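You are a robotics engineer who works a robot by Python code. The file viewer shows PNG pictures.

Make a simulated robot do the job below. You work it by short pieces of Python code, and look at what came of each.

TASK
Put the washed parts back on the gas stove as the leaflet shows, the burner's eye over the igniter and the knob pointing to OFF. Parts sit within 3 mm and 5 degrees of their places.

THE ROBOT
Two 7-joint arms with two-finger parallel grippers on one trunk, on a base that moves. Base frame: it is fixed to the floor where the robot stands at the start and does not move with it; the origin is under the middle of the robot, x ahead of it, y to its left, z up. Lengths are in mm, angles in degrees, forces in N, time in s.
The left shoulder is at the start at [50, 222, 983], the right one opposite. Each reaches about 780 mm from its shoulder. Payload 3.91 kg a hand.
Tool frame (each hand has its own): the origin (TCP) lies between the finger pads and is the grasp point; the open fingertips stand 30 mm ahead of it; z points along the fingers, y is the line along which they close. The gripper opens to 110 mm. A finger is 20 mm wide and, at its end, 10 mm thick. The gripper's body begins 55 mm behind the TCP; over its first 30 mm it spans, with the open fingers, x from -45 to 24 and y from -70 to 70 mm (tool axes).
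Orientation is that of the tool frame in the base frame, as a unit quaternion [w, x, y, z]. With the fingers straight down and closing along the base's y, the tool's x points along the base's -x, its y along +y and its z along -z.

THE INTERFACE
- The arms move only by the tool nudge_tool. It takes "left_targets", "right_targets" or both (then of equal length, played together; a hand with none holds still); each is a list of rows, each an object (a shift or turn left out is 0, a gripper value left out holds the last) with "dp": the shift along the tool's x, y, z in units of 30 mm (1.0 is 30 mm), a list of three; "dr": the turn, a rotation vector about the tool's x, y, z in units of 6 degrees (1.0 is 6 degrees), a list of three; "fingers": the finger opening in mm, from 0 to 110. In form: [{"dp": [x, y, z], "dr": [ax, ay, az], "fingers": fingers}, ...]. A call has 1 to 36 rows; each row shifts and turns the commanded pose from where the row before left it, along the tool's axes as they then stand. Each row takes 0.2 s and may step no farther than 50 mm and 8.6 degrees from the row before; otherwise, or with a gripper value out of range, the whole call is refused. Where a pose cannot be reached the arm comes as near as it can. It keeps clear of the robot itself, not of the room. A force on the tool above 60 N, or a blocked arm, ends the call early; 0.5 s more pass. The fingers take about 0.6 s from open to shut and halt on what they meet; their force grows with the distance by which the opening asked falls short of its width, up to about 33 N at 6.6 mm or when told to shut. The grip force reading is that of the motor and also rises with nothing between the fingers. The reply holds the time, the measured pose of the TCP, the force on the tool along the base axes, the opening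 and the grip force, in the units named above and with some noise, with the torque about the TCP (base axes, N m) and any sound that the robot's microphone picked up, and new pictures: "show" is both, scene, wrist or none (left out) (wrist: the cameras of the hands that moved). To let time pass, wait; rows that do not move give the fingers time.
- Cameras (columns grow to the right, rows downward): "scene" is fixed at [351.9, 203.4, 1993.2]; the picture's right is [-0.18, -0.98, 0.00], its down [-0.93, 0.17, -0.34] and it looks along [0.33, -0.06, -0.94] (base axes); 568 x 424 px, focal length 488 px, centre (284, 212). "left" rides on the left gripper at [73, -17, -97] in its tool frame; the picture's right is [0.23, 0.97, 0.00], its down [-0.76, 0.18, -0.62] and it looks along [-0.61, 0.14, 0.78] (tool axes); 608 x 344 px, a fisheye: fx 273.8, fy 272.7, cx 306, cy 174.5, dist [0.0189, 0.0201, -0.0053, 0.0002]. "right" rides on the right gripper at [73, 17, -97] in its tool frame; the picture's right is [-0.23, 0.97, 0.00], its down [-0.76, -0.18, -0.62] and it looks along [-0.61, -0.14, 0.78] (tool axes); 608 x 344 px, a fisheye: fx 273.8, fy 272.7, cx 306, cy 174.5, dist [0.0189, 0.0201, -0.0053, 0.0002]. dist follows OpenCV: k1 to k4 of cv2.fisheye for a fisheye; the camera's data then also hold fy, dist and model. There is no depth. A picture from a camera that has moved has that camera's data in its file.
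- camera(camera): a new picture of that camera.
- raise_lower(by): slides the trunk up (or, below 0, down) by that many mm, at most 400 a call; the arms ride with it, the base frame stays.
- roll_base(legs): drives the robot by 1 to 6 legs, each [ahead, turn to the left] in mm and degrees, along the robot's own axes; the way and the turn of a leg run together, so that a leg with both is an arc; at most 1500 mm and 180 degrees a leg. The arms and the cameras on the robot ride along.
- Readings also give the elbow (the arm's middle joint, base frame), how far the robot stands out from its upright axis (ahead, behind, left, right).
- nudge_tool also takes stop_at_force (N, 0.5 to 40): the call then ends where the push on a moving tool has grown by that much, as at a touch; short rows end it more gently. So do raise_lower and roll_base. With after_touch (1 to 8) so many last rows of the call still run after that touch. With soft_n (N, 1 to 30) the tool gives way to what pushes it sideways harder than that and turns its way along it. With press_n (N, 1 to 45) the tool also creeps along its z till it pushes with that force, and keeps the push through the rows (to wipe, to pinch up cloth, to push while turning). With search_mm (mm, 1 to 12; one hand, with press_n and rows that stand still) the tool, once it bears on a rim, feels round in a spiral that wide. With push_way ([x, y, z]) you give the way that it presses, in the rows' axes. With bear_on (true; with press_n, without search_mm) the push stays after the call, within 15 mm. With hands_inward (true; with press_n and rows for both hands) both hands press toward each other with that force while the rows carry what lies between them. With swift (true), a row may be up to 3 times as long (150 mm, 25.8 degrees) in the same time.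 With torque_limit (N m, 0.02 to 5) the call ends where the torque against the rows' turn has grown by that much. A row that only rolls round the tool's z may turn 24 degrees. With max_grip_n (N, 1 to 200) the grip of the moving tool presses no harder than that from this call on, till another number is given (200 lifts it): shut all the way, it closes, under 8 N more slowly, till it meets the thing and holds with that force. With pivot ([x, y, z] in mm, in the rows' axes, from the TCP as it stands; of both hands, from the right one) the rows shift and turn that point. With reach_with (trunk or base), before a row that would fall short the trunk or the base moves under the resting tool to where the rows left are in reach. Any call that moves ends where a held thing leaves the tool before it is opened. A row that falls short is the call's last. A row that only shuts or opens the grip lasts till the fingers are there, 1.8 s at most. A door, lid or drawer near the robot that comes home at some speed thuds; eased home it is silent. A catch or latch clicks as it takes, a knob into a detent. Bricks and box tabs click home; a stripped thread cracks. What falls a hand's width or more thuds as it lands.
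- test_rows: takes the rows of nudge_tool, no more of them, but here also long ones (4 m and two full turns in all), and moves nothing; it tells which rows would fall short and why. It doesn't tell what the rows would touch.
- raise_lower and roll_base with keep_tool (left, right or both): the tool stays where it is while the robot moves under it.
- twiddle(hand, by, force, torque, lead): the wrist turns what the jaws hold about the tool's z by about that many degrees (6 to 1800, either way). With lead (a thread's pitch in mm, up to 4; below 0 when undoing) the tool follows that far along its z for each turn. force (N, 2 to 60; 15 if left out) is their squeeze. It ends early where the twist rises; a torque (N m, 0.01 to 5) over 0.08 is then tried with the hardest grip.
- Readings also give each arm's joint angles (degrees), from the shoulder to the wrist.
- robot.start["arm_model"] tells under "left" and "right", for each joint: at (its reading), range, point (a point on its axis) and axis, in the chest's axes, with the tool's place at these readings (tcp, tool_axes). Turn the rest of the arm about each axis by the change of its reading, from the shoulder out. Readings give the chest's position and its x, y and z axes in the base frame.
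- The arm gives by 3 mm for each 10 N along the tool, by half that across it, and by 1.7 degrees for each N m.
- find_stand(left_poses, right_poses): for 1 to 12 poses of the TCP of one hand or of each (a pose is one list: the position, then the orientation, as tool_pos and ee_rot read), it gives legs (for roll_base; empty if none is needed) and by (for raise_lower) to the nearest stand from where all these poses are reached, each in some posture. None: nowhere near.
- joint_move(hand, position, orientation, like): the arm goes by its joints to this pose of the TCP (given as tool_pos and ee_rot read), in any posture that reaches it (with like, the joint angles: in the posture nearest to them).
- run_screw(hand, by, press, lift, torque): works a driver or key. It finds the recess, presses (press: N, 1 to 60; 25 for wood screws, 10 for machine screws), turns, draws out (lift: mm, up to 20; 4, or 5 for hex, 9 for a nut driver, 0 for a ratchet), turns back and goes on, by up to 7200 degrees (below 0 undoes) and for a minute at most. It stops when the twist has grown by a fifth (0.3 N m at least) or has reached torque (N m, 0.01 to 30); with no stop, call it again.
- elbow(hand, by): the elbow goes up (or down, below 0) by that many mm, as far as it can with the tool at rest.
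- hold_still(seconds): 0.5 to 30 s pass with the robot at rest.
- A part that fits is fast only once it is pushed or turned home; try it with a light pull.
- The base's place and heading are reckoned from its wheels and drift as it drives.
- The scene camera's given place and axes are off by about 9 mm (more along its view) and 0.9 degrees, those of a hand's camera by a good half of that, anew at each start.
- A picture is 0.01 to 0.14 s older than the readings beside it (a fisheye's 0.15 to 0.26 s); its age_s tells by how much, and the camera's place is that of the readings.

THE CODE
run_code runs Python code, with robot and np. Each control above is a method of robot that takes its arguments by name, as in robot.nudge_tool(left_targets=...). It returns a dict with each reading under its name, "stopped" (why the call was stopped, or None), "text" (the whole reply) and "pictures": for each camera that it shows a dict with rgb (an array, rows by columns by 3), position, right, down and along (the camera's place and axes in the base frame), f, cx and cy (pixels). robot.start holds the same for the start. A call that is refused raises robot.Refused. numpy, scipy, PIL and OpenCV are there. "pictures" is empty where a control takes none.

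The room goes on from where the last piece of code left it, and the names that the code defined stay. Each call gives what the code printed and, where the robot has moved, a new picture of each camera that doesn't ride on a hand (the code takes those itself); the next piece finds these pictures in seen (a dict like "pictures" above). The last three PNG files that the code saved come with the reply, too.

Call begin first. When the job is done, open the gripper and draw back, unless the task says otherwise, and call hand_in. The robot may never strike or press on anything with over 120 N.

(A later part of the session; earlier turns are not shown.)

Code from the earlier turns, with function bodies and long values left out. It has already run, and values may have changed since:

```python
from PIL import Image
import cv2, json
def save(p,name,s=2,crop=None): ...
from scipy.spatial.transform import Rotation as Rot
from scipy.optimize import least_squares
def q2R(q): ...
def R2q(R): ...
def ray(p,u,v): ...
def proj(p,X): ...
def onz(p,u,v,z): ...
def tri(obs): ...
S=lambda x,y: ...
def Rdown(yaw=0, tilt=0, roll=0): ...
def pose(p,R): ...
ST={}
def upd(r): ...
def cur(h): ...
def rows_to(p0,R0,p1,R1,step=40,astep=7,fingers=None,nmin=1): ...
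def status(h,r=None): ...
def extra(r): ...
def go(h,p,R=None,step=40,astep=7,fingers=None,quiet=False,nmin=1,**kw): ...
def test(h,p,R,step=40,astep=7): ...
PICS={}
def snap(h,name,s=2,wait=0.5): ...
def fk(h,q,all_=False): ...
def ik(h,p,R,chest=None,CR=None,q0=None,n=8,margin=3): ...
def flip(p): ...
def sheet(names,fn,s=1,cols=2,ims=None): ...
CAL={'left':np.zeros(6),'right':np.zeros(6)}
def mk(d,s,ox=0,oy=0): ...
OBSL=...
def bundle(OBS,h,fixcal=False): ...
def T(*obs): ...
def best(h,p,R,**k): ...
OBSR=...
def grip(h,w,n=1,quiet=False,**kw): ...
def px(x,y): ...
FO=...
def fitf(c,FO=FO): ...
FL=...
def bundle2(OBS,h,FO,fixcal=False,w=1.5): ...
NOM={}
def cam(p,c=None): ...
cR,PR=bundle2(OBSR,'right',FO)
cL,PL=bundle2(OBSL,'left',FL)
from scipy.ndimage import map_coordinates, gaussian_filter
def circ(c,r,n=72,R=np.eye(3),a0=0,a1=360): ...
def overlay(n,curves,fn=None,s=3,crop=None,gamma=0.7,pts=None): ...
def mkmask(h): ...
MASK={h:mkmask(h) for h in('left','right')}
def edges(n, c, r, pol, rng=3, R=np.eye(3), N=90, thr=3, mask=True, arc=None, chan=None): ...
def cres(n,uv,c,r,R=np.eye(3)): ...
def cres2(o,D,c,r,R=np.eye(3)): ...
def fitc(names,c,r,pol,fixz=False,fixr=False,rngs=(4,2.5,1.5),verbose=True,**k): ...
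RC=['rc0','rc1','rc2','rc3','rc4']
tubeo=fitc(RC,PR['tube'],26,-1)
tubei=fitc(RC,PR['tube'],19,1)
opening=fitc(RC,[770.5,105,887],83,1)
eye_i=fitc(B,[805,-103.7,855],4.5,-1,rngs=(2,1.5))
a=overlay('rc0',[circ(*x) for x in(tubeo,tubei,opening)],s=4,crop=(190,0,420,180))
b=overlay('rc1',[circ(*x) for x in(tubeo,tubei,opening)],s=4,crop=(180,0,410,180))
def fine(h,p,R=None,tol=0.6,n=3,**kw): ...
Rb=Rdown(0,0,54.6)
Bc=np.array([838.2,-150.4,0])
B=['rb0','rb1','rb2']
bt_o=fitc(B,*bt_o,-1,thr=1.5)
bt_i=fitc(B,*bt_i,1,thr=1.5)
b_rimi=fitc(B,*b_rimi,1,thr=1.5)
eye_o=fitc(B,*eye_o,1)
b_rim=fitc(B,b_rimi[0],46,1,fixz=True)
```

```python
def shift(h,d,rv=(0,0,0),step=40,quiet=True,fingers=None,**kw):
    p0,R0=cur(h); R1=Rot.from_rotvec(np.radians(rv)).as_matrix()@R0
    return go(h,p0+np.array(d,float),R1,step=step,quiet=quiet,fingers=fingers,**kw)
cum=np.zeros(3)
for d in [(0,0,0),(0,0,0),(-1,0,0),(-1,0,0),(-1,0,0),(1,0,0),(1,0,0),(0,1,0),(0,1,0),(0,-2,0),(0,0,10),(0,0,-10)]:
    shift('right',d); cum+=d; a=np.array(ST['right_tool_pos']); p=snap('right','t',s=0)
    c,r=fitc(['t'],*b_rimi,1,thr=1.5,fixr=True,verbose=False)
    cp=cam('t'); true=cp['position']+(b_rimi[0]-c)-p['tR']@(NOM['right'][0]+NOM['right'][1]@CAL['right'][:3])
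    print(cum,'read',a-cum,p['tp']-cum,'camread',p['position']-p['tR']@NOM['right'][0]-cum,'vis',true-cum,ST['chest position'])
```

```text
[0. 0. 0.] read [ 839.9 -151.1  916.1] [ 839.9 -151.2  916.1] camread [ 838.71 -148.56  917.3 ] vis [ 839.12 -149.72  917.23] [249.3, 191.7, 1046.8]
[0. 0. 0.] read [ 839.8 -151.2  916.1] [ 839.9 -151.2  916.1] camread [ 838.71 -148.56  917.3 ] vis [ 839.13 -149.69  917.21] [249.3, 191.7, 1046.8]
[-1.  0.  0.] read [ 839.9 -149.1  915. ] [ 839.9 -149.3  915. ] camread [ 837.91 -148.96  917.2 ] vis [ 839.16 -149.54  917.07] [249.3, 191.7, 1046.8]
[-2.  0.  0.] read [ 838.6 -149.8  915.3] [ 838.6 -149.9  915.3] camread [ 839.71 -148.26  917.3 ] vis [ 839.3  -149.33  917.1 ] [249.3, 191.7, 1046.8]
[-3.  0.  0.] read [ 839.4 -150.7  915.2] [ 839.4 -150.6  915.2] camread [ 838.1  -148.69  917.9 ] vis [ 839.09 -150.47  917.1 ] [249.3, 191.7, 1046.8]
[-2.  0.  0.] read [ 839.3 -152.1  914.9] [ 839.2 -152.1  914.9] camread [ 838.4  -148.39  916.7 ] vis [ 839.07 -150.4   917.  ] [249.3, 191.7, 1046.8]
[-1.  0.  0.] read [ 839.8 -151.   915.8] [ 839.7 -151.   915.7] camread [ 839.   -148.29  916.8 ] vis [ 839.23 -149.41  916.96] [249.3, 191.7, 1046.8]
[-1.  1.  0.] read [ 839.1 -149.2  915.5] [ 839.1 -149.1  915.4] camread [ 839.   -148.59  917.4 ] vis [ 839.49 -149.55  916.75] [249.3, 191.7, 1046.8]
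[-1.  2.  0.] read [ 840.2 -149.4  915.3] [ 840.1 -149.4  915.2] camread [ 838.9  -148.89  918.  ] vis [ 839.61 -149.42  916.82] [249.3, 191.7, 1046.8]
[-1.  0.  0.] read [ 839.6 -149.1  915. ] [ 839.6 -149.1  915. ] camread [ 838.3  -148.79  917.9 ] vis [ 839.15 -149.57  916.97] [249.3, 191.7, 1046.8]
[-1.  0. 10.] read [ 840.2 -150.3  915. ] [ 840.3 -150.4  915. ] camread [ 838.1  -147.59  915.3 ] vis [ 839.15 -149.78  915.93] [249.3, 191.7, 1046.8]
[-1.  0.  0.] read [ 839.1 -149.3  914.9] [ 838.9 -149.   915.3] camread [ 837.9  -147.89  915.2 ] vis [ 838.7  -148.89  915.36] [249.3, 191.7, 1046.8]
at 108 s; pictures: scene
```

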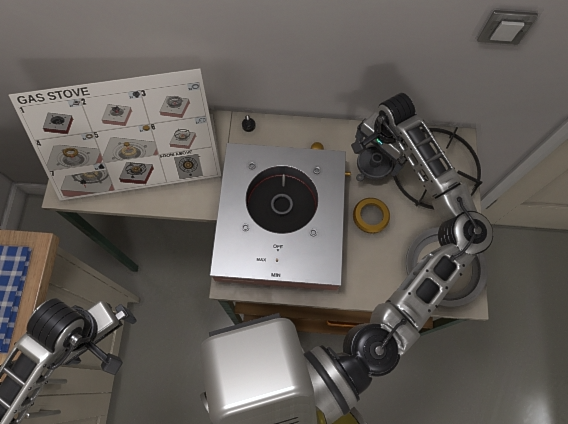

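```python
CMD={h:cur(h) for h in('left','right')}
CMD['right']=(np.array([838.0,-149.3,915.4]),cur('right')[1])
def resync(h): CMD[h]=cur(h)
def go(h,p,R=None,step=40,astep=7,fingers=None,quiet=False,nmin=1,**kw):
    p0,R0=CMD[h]; p=np.array(p,float)
    if R is None: R=R0
    rows=rows_to(p0,R0,p,R,step,astep,fingers,nmin)
    for i in range(0,len(rows),36):
        r=upd(robot.nudge_tool(**{h+'_targets':rows[i:i+36]},**kw))
        extra(r)
        if r['stopped']: break
    pm,Rm=cur(h); e=Rot.from_matrix(R.T@Rm).as_rotvec()
    if r['stopped'] or np.linalg.norm(pm-p)>6 or np.degrees(np.linalg.norm(e))>2 or 'soft_n' in kw or 'press_n' in kw:
        CMD[h]=(pm,Rm)
        if not r['stopped']: print('resync; off by',pm-p,np.degrees(e))
    else:
        k=0.35 if np.linalg.norm(p-p0)>35 else 0.0
        CMD[h]=(p+k*(pm-p),R@Rot.from_rotvec(0.4*e if k else 0*e).as_matrix())
    if not quiet or r['stopped']: status(h,r)
    return r
def shift(h,d,rv=(0,0,0),step=40,quiet=False,fingers=None,**kw):
    p0,R0=CMD[h]; R1=Rot.from_rotvec(np.radians(rv)).as_matrix()@R0
    return go(h,p0+np.array(d,float),R1,step=step,quiet=quiet,fingers=fingers,**kw)
def meanF(h,t=1.0):
    r=upd(robot.hold_still(seconds=t)); extra(r); return np.array(r[h+'_mean force'])
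F0=meanF('right'); print(F0)
go('right',Bc+(0,0,872),Rb,step=10,stop_at_force=5); snap('right','rb3')
```

```text
[-0.03  0.06 -0.06]
right t 111.5 pos [ 838.1 -151.2  870.3] z [ 0.  0. -1.] x [-0.58  0.82  0.  ] F [1.0, -0.2, -0.1] T [0.0, 0.03, 0.03] open 109.5 grip 0.0 q [92.5, 81.5, -90.3, 77.8, -90.1, 92.2, -105.1]
at 112 s; pictures: scene, rb3.png
```

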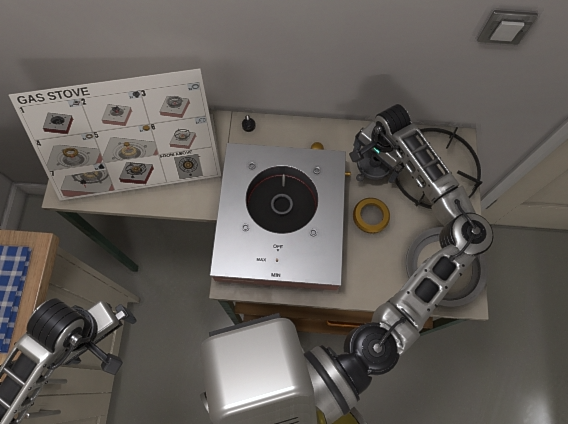

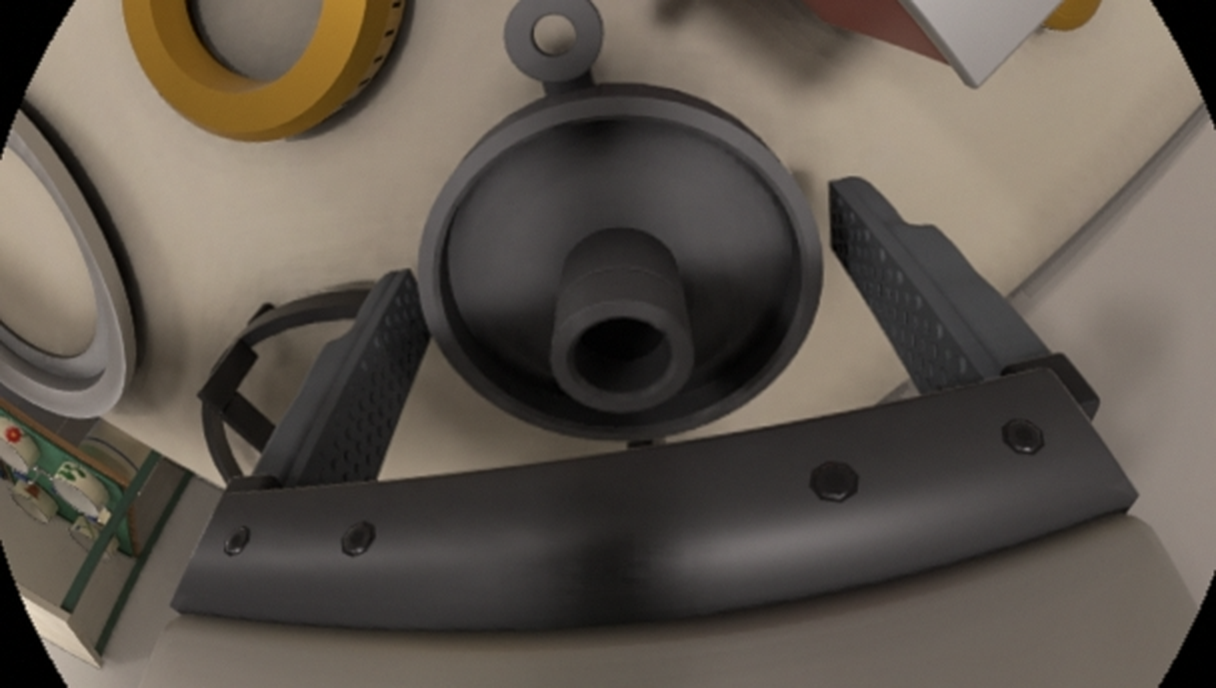

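```python
def toolpose(n):
    p=cam(n); h=p['hand']; c=CAL[h]
    A=NOM[h][1]@Rot.from_rotvec(np.radians(c[3:6])).as_matrix(); t=NOM[h][0]+NOM[h][1]@c[:3]
    R=np.array([p['right'],p['down'],p['along']]).T@A.T
    return p['position']-R@t,R
def intool(n,X):
    t,R=toolpose(n); return R.T@(np.asarray(X)-t)
def burner_in(n,dz=np.zeros(3),Rz=np.eye(3)):
    out={}
    for k,(c,r),pol,thr in (('rim',b_rimi,1,1.5),('tube',bt_o,-1,1.2),('eye',eye_o,1,2)):
        t,R=toolpose(n); c0=t+R@BT[k]
        cc,_=fitc([n],c0,r,pol,thr=thr,fixr=True,verbose=False,rngs=(3,2,1.5)); out[k]=intool(n,cc); print(k,out[k])
    return out
BT={k:intool('rb3',c) for k,c in (('rim',b_rimi[0]),('tube',bt_o[0]),('eye',eye_o[0]))}; print(BT)
BT=burner_in('rb3')
grip('right',96); grip('right',0,2,max_grip_n=25)
shift('right',(0,0,25),step=8); print(meanF('right')); snap('right','rb4'); BT=burner_in('rb4')
```

```text
{'rim': array([-0.16,  0.8 ,  9.39]), 'tube': array([ -0.21,   0.98, -13.11]), 'eye': array([57.26,  1.14, 16.83])}
rim [-0.48  0.7   9.75]
tube [  0.78   1.13 -13.61]
eye [56.94  0.78 19.08]
right t 112.5 pos [ 838.1 -151.4  870.3] z [ 0.  0. -1.] x [-0.58  0.82  0.  ] F [-0.1, 0.1, 0.5] T [-0.04, 0.0, 0.03] open 96.3 grip 0.0 q [92.5, 81.5, -90.3, 77.8, -90.1, 92.2, -105.1] 
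right t 113.3 pos [ 838.2 -151.3  870.3] z [ 0.  0. -1.] x [-0.58  0.82  0.  ] F [0.8, 0.8, 0.1] T [-0.01, 0.02, -0.03] open 91.7 grip 23.4 q [92.5, 81.5, -90.3, 77.8, -90.1, 92.2, -105.1] 
right t 114.4 pos [ 838.1 -150.9  897.8] z [ 0.  0. -1.] x [-0.58  0.82  0.  ] F [-0.1, -0.3, -3.0] T [0.01, -0.01, -0.02] open 91.7 grip 23.1 q [95.0, 81.1, -88.9, 77.4, -90.5, 96.0, -105.2] 
[-0.26  0.05 -2.79]
rim [-0.48  0.28  9.81]
tube [  0.86   0.81 -13.58]
eye [57.02  0.35 19.36]
at 116 s; pictures: scene, rb4.png
```

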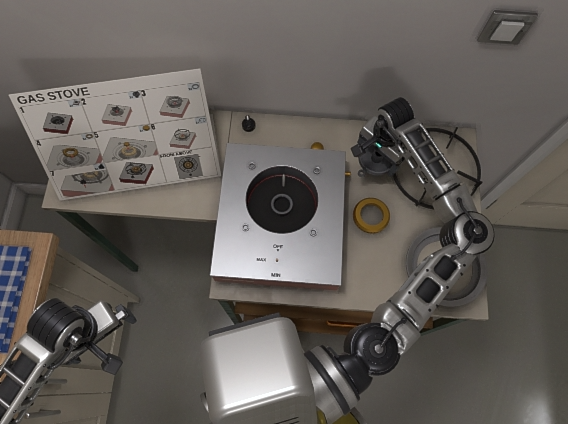

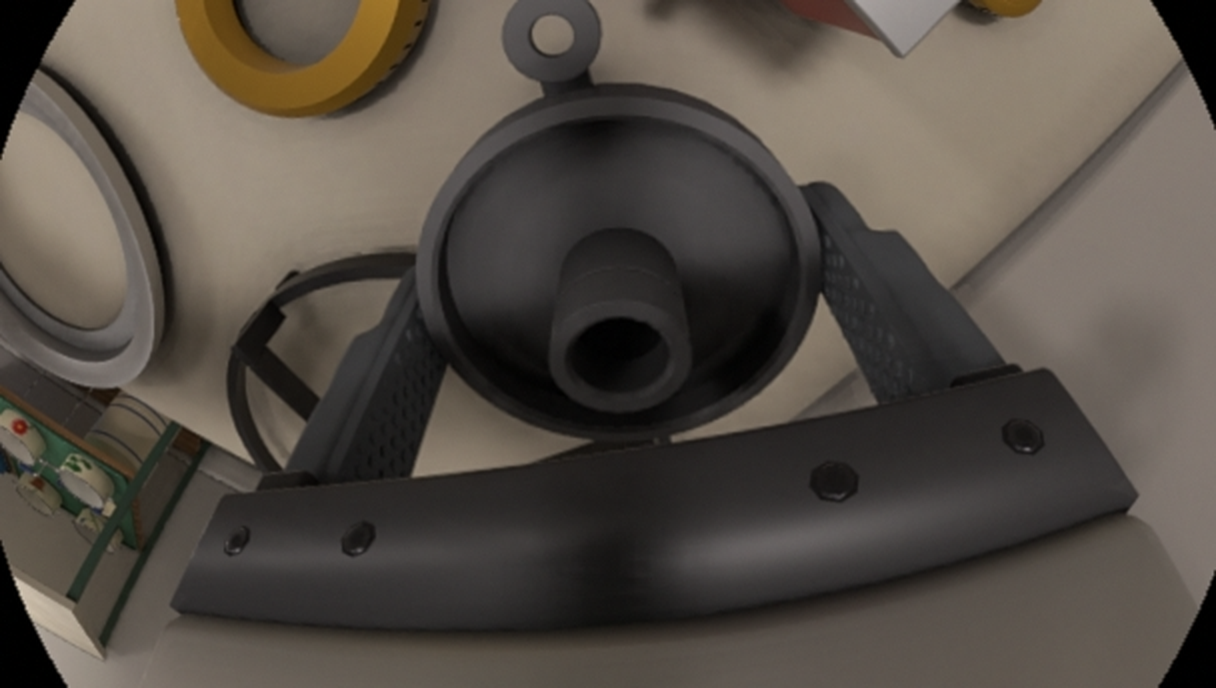

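```python
SC=np.array([770.5,105.1,0]); Rs=Rdown(0,0,180+14.7+0.3)
go('right',Bc+(0,0,1000),Rb,step=25)
go('right',(800,-20,1000),Rdown(0,0,125),step=25,astep=6)
go('right',SC+(0,0,990),Rs,step=25,astep=6)
snap('right','rs0')
test('left',(640,320,1000),Rdown(-58,38))
```

```text
right t 117.3 pos [ 839.9 -151.3 1001.1] z [ 0.  0. -1.] x [-0.58  0.82  0.  ] F [-0.5, 0.0, -2.7] T [0.0, -0.02, 0.01] open 91.7 grip 24.1 q [105.2, 74.9, -79.6, 69.5, -95.3, 114.7, -107.7] 
right t 120.1 pos [799.7 -20.  998.8] z [-0.01 -0.   -1.  ] x [ 0.57  0.82 -0.01] F [-0.6, -0.5, -2.4] T [-0.01, -0.01, 0.02] open 91.7 grip 23.6 q [101.0, 70.1, -77.0, 90.4, -85.7, 113.6, -9.4] 
right t 122.9 pos [771.4 105.2 991.6] z [ 0. -0. -1.] x [ 0.97 -0.26  0.  ] F [0.2, 0.4, -1.6] T [0.01, 0.01, -0.01] open 91.7 grip 23.9 q [104.0, 56.1, -82.7, 96.1, -80.1, 107.8, 80.7] 
left hand would fall short: row 13, 14 (row 13: joint 7 at its end (1 is at the shoulder); short by 5.0 mm and 2.0 degrees; another posture of the arm reaches the last pose; with reach_with the robot looks for a place from which the rows are in reach)
at 123 s; pictures: scene, rs0.png
```

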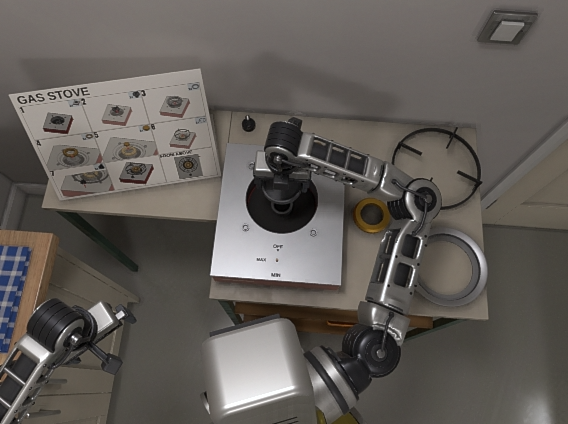

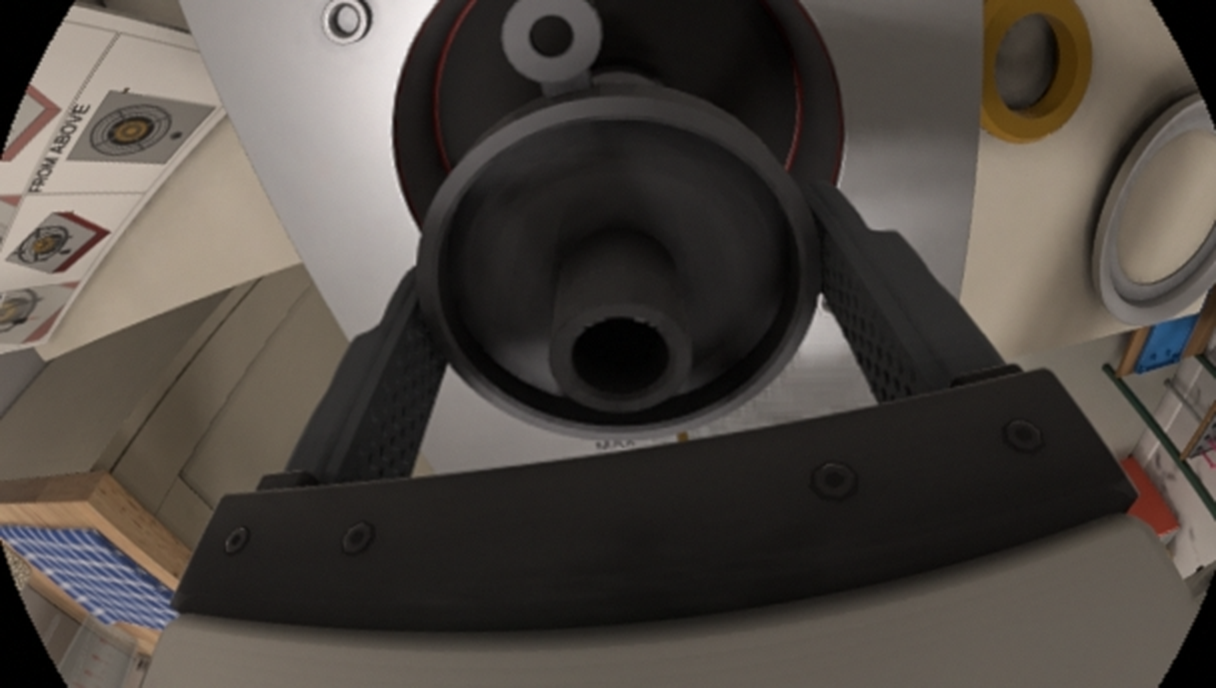

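```python
test('left',(640,310,1000),Rdown(-52,40,-20))
go('left',(640,310,1000),Rdown(-52,40,-20))
go('right',SC+(0,0,935),Rs,step=12,stop_at_force=3)
snap('right','rs1',s=0); snap('left','ls1')
IG=PR['ign']
def chk_open(n):
    c,r=fitc([n],opening[0],opening[1],1,fixr=True,fixz=True,verbose=False,arc=(-110,80)); return c
c=chk_open('rs1'); print('opening seen',c,'tool',toolpose('rs1')[0],'CMD',CMD['right'][0],'open in tool',intool('rs1',c))
overlay('rs1',[circ(*opening),circ(*tubeo),IG,circ(PR['sBL'],8,20),circ(PR['sBR'],8,20)],'a.png',s=3,crop=(100,0,500,230));
```

```text
every row is in reach
left t 126.1 pos [ 641.2  307.3 1001.9] z [ 0.39 -0.5  -0.77] x [-0.71  0.36 -0.6 ] F [-0.8, -0.2, -0.1] T [0.04, 0.0, 0.02] open 109.9 grip 0.0 q [99.5, 27.5, -80.6, 108.2, -82.4, 60.6, -152.6] 
right t 128.7 pos [768.4 104.2 937.3] z [ 0. -0. -1.] x [ 0.97 -0.26  0.  ] F [-0.5, 0.0, -2.3] T [-0.02, 0.0, 0.03] open 91.7 grip 23.2 q [99.4, 58.9, -86.6, 100.5, -83.2, 100.3, 81.4] 
opening seen [769.99 104.69 884.04] tool [768.47 104.5  937.23] CMD [769.76 104.78 935.8 ] open in tool [ 1.32 -0.66 53.19]
at 130 s; pictures: scene, ls1.png, a.png
```

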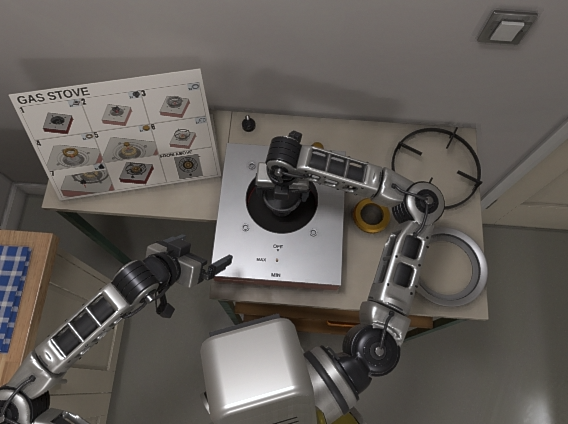

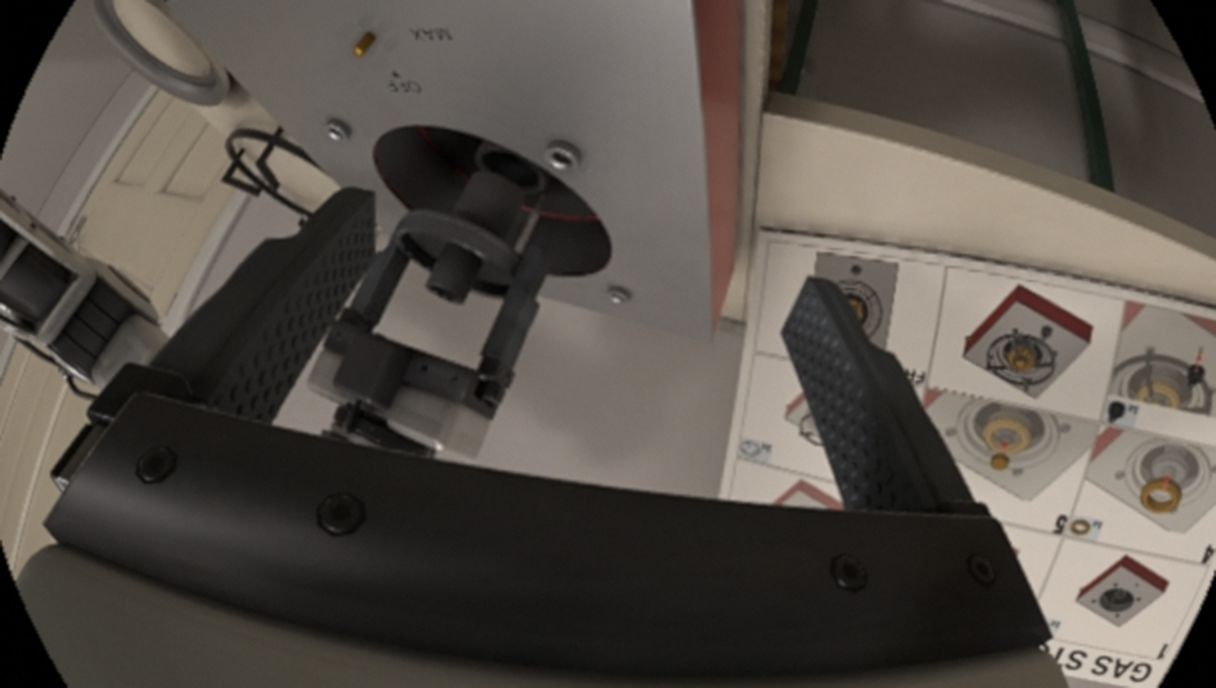

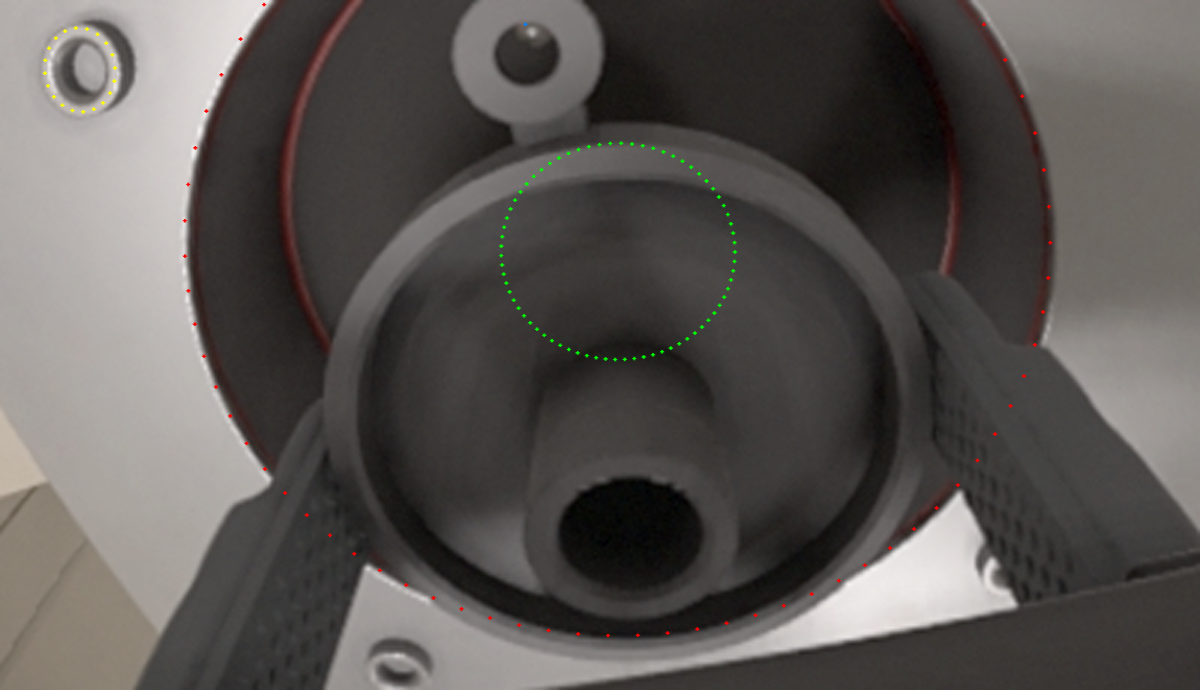

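```python
ig=onz(cam('rs1'),100+533.5/3-.5,33.5/3-.5,896); print('ign in tool',intool('rs1',ig))
p,R=CMD['right']; d=R@np.array([1.0,-0.7,0]); shift('right',d)
shift('right',(0,0,-12),step=4,stop_at_force=3); snap('right','rs2',s=0)
c=chk_open('rs2'); print('open in tool',intool('rs2',c))
overlay('rs2',[circ(*opening)],'a.png',s=4,crop=(150,0,450,130));
```

```text
ign in tool [58.24 -0.76 41.34]
right t 130.2 pos [770.6 106.1 935.6] z [ 0. -0. -1.] x [ 0.97 -0.26  0.  ] F [-0.2, 0.2, -2.2] T [0.01, -0.03, 0.01] open 91.7 grip 23.4 q [99.3, 58.7, -86.6, 100.1, -83.3, 100.3, 81.2] 
right t 131.2 pos [772.7 106.1 924.6] z [ 0. -0. -1.] x [ 0.97 -0.26  0.  ] F [-0.1, -0.5, -2.5] T [0.03, -0.01, 0.01] open 91.7 grip 23.6 q [98.1, 59.0, -87.0, 100.6, -84.2, 98.9, 81.3] 
open in tool [ 0.08  0.65 41.67]
at 132 s; pictures: scene, a.png
```

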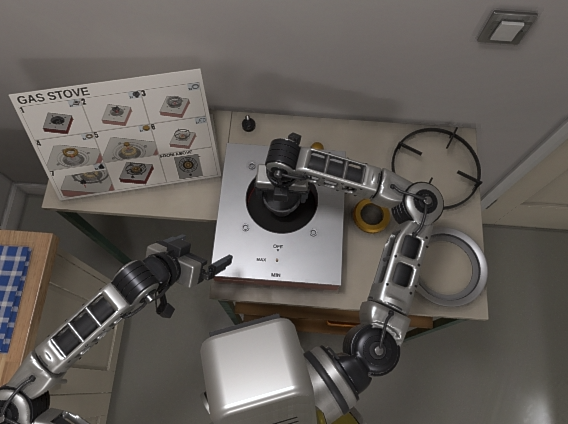

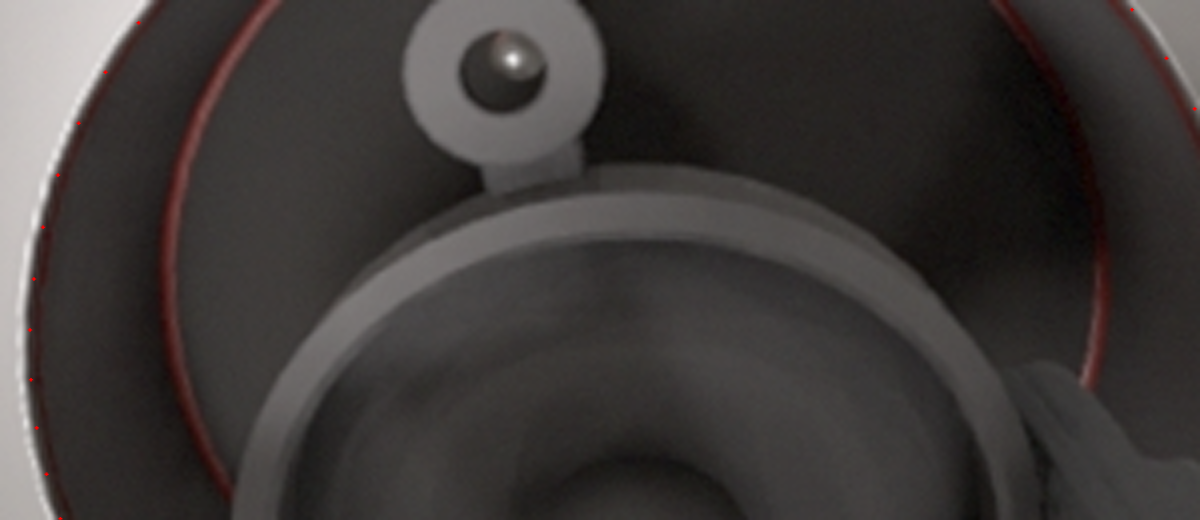

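```python
r=shift('right',(0,0,-18),step=2,stop_at_force=4); print(meanF('right'))
if not r['stopped']:
    r=shift('right',(0,0,-24),step=2,stop_at_force=4); print(meanF('right'))
snap('right','rs3'); snap('left','ls2',s=0); save(flip(PICS['ls2']),'a.png',5,(270,130,450,300))
```

```text
right t 133.9 pos [770.7 104.5 905.1] z [-0.  0. -1.] x [ 0.97 -0.26 -0.  ] F [0.1, 0.1, -3.2] T [0.02, -0.03, -0.02] open 91.7 grip 23.8 q [95.9, 59.4, -87.7, 101.2, -85.4, 96.6, 81.2] 
[ 0.66 -0.48 -2.44]
right t 136.3 pos [771.3 104.1 901.3] z [-0.  0. -1.] x [ 0.97 -0.26 -0.  ] F [-0.3, 0.0, -2.8] T [0.01, 0.0, 0.0] open 91.7 grip 23.9 q [95.3, 59.6, -87.8, 101.3, -85.8, 96.2, 81.1] STOP:stopped in row 5 (right hand): the force on the tool changed by as much as was asked; the commanded pose now lies on the row's line, as far along as the tool got
[-0.1   0.04 -2.3 ]
at 138 s; pictures: scene, rs3.png, a.png
```

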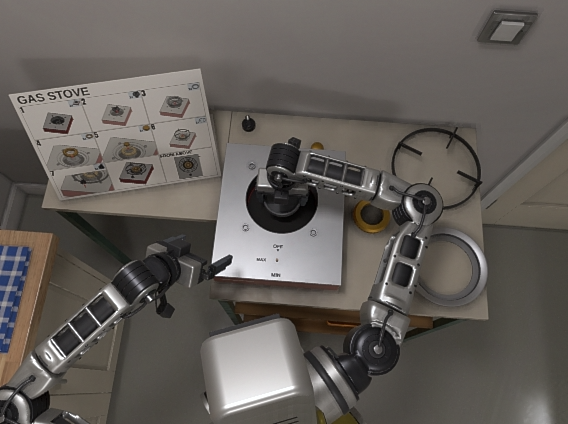

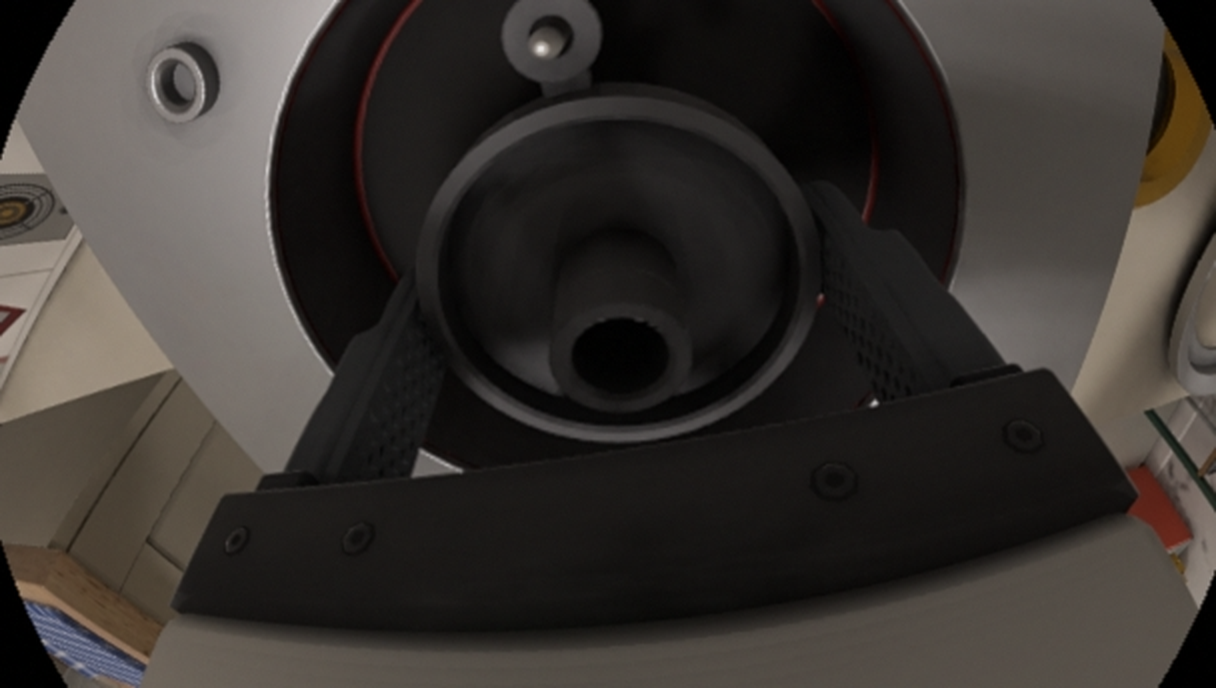

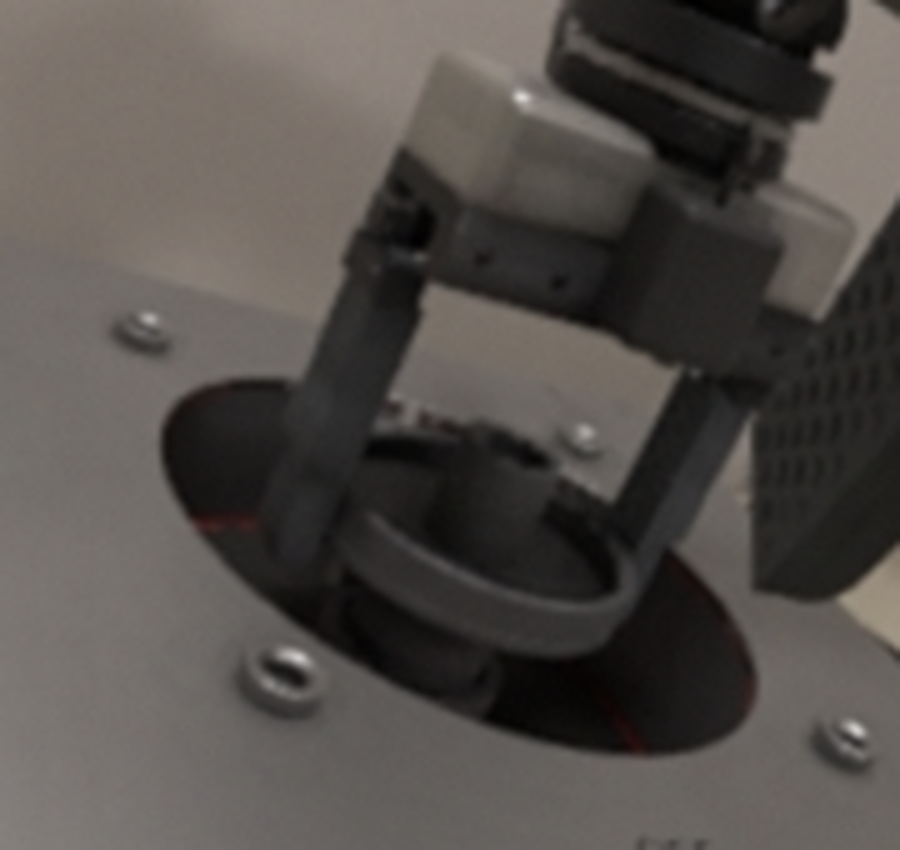

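```python
print('ign base',T(('rc0',464,181,1.5,0,0),('rc1',1377,155,1.5,912,0),('rc2',551,557,1.5,0,516),('rc4',339,51,1.5,0,0)))
for i in range(4):
    shift('right',(0,0,-0.8),quiet=True); print(CMD['right'][0],ST['right_tool_pos'],meanF('right',0.6),ST['right_ft_torque'])
    if ST['right_mean force'][2]>3: break
```

```text
ign base (array([826.13,  90.02, 830.12]), array([0.5, 1.3, 1.3, 0.3]))
[771.3 104.1 900.5] [772.4, 104.6, 901.3] [-0.31  0.11 -0.49] [0.0, -0.03, 0.01]
[771.3 104.1 899.7] [771.3, 105.6, 901.1] [ 1.04 -1.33  2.21] [-0.07, -0.06, -0.02]
[771.3 104.1 898.9] [771.0, 105.8, 901.1] [ 1.81 -0.9   4.27] [-0.07, -0.07, 0.07]
at 141 s; pictures: scene
```

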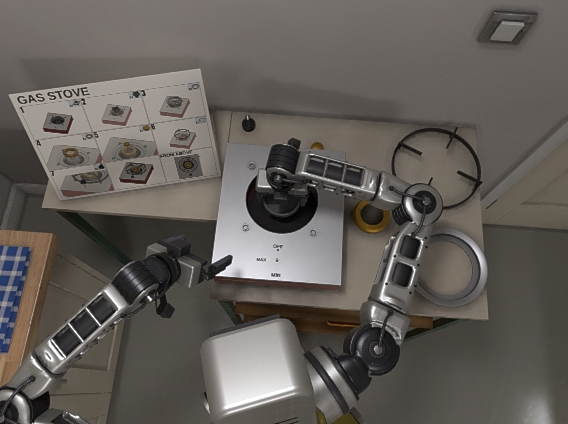

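```python
shift('right',(0,0,1.5),quiet=True)
grip('right',100); grip('right',110)
shift('right',(0,0,60),step=15); snap('right','rs4')
go('right',SC+(0,0,980),Rdown(0,0,110)); snap('right','rs5')
B=['rs4','rs5']
dz=np.array([770.5-838.2,105.1+150.4,29])
s_t=fitc(B,bt_o[0]+dz,bt_o[1],-1,thr=1.5); s_r=fitc(B,b_rimi[0]+dz,b_rimi[1],1,thr=1.5); s_e=fitc(B,[826.2,90.5,884],9.9,-1); o2=fitc(B,*opening,1)
```

```text
right t 142.8 pos [770.9 106.1 901.3] z [-0. -0. -1.] x [ 0.97 -0.26 -0.  ] F [-0.5, -0.4, -0.7] T [-0.01, 0.01, -0.01] open 100.0 grip 0.1 q [95.3, 59.4, -87.7, 101.3, -85.9, 96.2, 81.2] 
right t 143.4 pos [770.8 106.  901.3] z [-0. -0. -1.] x [ 0.97 -0.26 -0.  ] F [0.1, 0.4, 0.4] T [-0.01, 0.0, 0.03] open 109.8 grip 0.1 q [95.2, 59.4, -87.7, 101.3, -85.9, 96.2, 81.2] 
right t 144.6 pos [770.  104.5 959.7] z [-0.  0. -1.] x [ 0.97 -0.26 -0.  ] F [-0.1, 0.7, 0.3] T [0.02, 0.01, 0.0] open 109.8 grip 0.0 q [100.8, 57.7, -84.1, 98.5, -81.7, 104.1, 81.2] 
right t 148.1 pos [772.1 106.4 979.4] z [ 0.  0. -1.] x [0.34 0.94 0.  ] F [-0.2, 0.1, 0.6] T [0.04, 0.06, 0.01] open 109.8 grip 0.0 q [100.2, 56.5, -79.7, 96.9, -81.9, 107.8, -3.9] 
circle [770.75 105.75 912.39] r 13.84 n [50, 90] med 0.36
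circle [770.48 106.12 890.36] r 41.88 n [83, 84] med 0.38
circle [826.91  90.25 884.1 ] r 9.64 n [48, 90] med 0.37
circle [770.91 105.41 882.15] r 88.82 n [56, 61] med 0.19
at 149 s; pictures: scene, rs4.png, rs5.png
```

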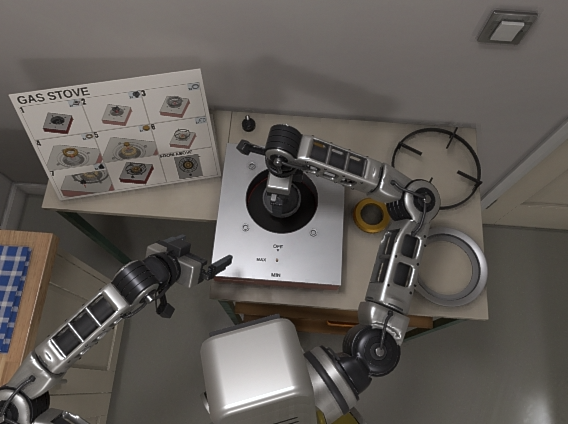

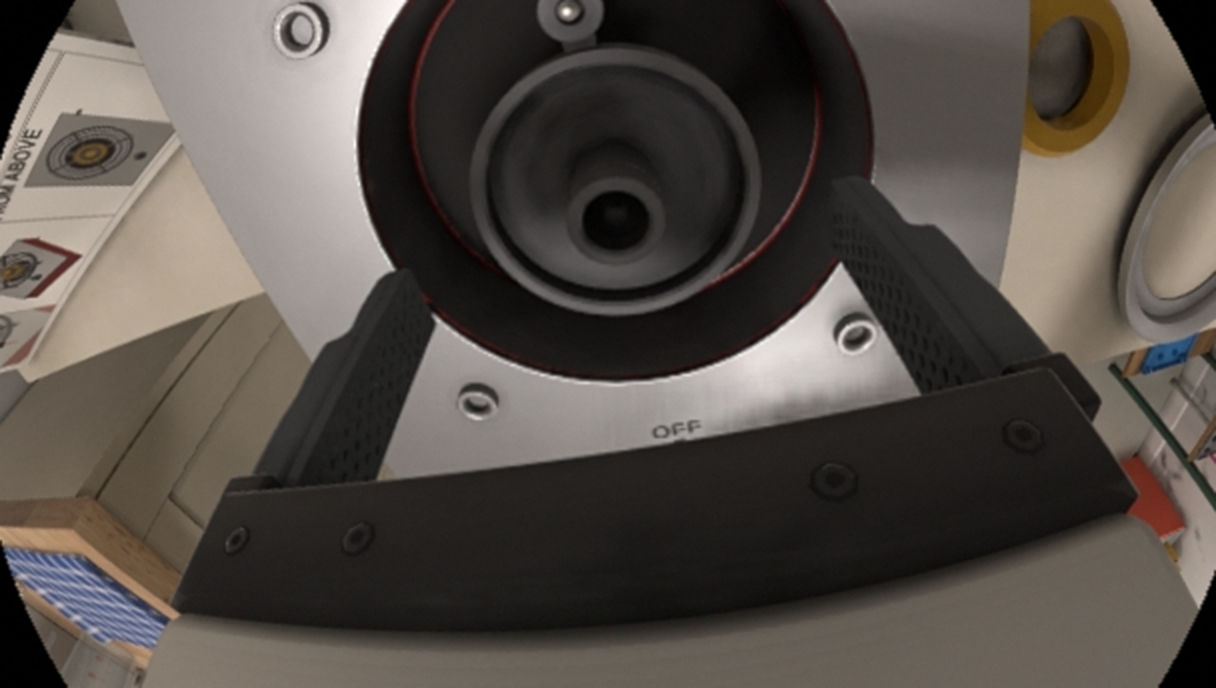

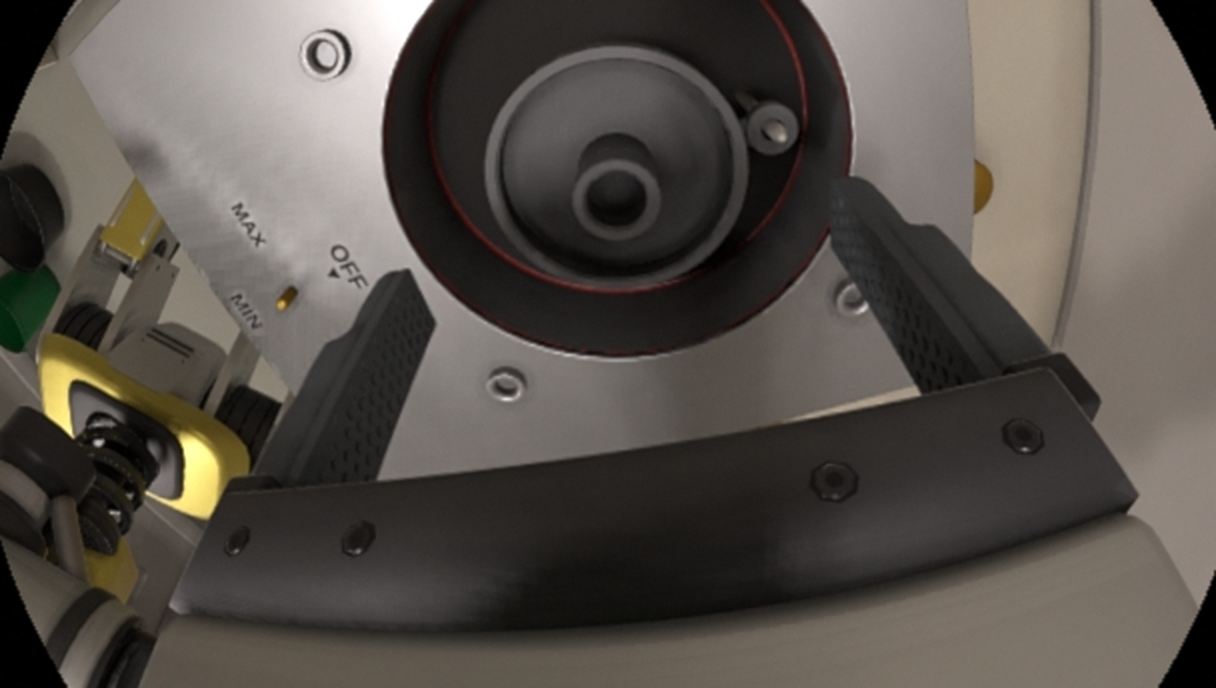

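```python
go('right',(700,-100,980),Rdown(0,0,90))
test('right',(600,-230,920),Rdown(0,0,60))
go('right',(600,-230,920),Rdown(0,0,60)); snap('right','rt0'); print(ST['right_elbow'])
test('right',(590,-260,920),Rdown(0,0,170))
go('right',(590,-260,920),Rdown(0,0,170)); snap('right','rt1'); print(ST['right_elbow'])
```

```text
right t 150.2 pos [ 702.2 -100.5  980.1] z [ 0.01  0.   -1.  ] x [0. 1. 0.] F [0.5, 1.5, 0.6] T [0.0, -0.04, 0.03] open 109.8 grip 0.0 q [99.3, 94.7, -73.1, 112.5, -80.3, 114.2, -46.3] 
every row is in reach
right t 151.6 pos [ 602.3 -226.8  917.8] z [ 0.  0. -1.] x [-0.51  0.86  0.  ] F [0.2, -0.7, -0.2] T [0.0, 0.03, -0.05] open 109.8 grip 0.1 q [83.3, 130.0, -73.0, 119.8, -80.1, 98.0, -105.4] 
[321.6, -283.0, 1065.6]
every row is in reach
right t 155.6 pos [ 589.5 -260.   919.4] z [ 0.  0. -1.] x [0.99 0.17 0.  ] F [0.2, -1.0, 0.5] T [-0.01, 0.01, 0.02] open 109.8 grip 0.0 q [75.5, 135.2, -72.3, 115.5, -77.4, 92.0, -3.6] 
[300.5, -271.9, 1095.0]
at 156 s; pictures: scene, rt0.png, rt1.png
```

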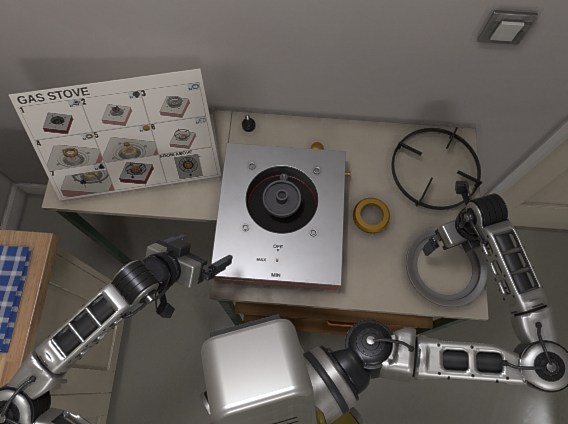

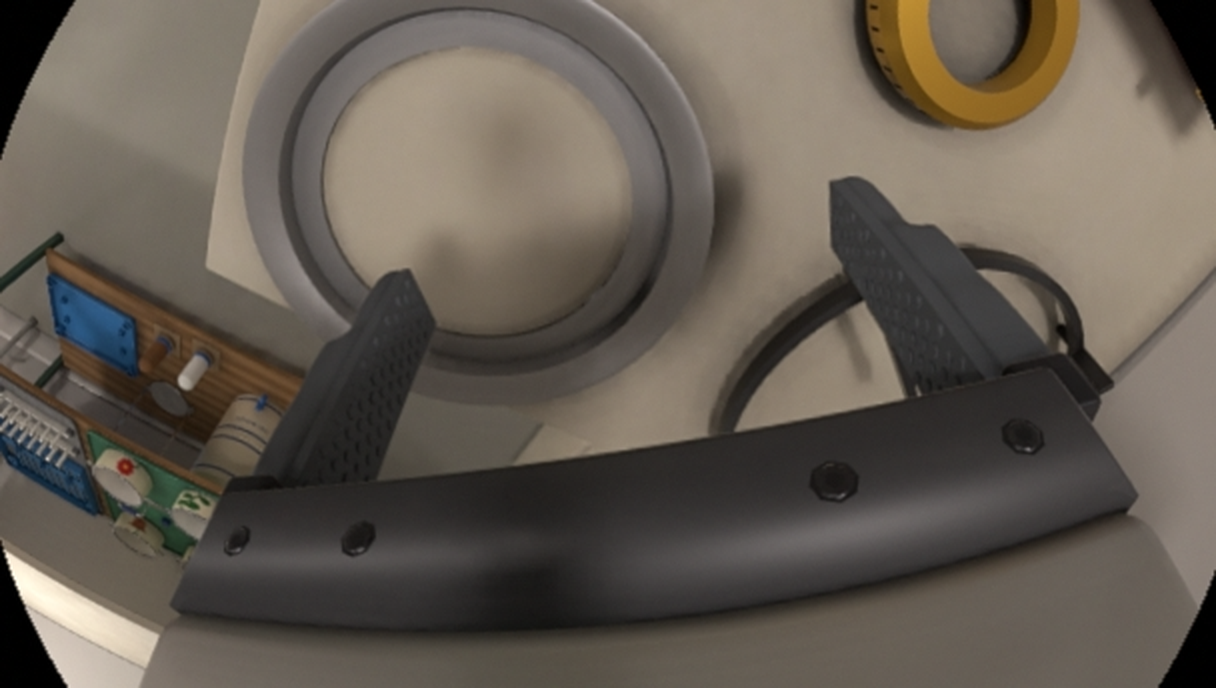

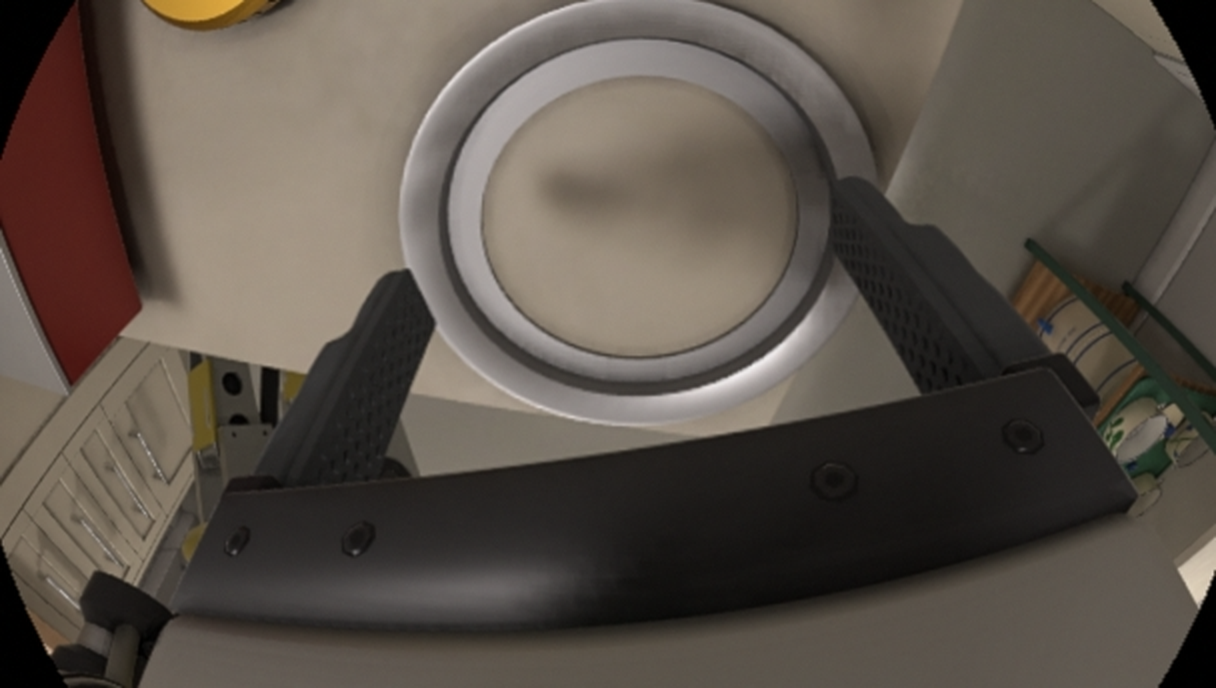

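```python
B=['rt0','rt1']
c0=T(('rt0',478,190,2,0,0),('rt1',640,216,2,0,0))[0]; print(c0)
t_in=fitc(B,[c0[0],c0[1],803],70,-1,rngs=(8,5,3,2,1.5))
t_out=fitc(B,[t_in[0][0],t_in[0][1],818],102,0,rngs=(8,5,3,2,1.5))
t_w=fitc(B,[t_in[0][0],t_in[0][1],818],86,1,rngs=(5,3,2,1.5))
t_l=fitc(B,[t_in[0][0],t_in[0][1],803],85,-1,rngs=(3,2,1.5))
a=overlay('rt0',[circ(*x) for x in(t_in,t_out,t_w,t_l)],s=3.5,crop=(110,0,370,220));b=overlay('rt1',[circ(*x) for x in(t_in,t_out,t_w,t_l)],s=3.5,crop=(190,0,450,220))
save(np.hstack([a,b]),'a.png',1)
save(overlay('rf0',[],s=5,crop=(260,110,460,230)),'b.png',1)
save(overlay('rs4',[],s=6,crop=(520,40,608,190)),'c.png',1)
```

```text
[ 548.66 -267.52  781.77]
circle [ 549.22 -267.25  801.87] r 67.48 n [66, 64] med 0.28
circle [ 549.43 -266.95  820.05] r 99.56 n [56, 54] med 0.35
circle [ 549.56 -267.04  813.66] r 84.58 n [79, 82] med 0.2
circle [ 549.73 -267.05  805.59] r 82.28 n [64, 80] med 0.25
at 156 s; pictures: a.png, b.png, c.png
```

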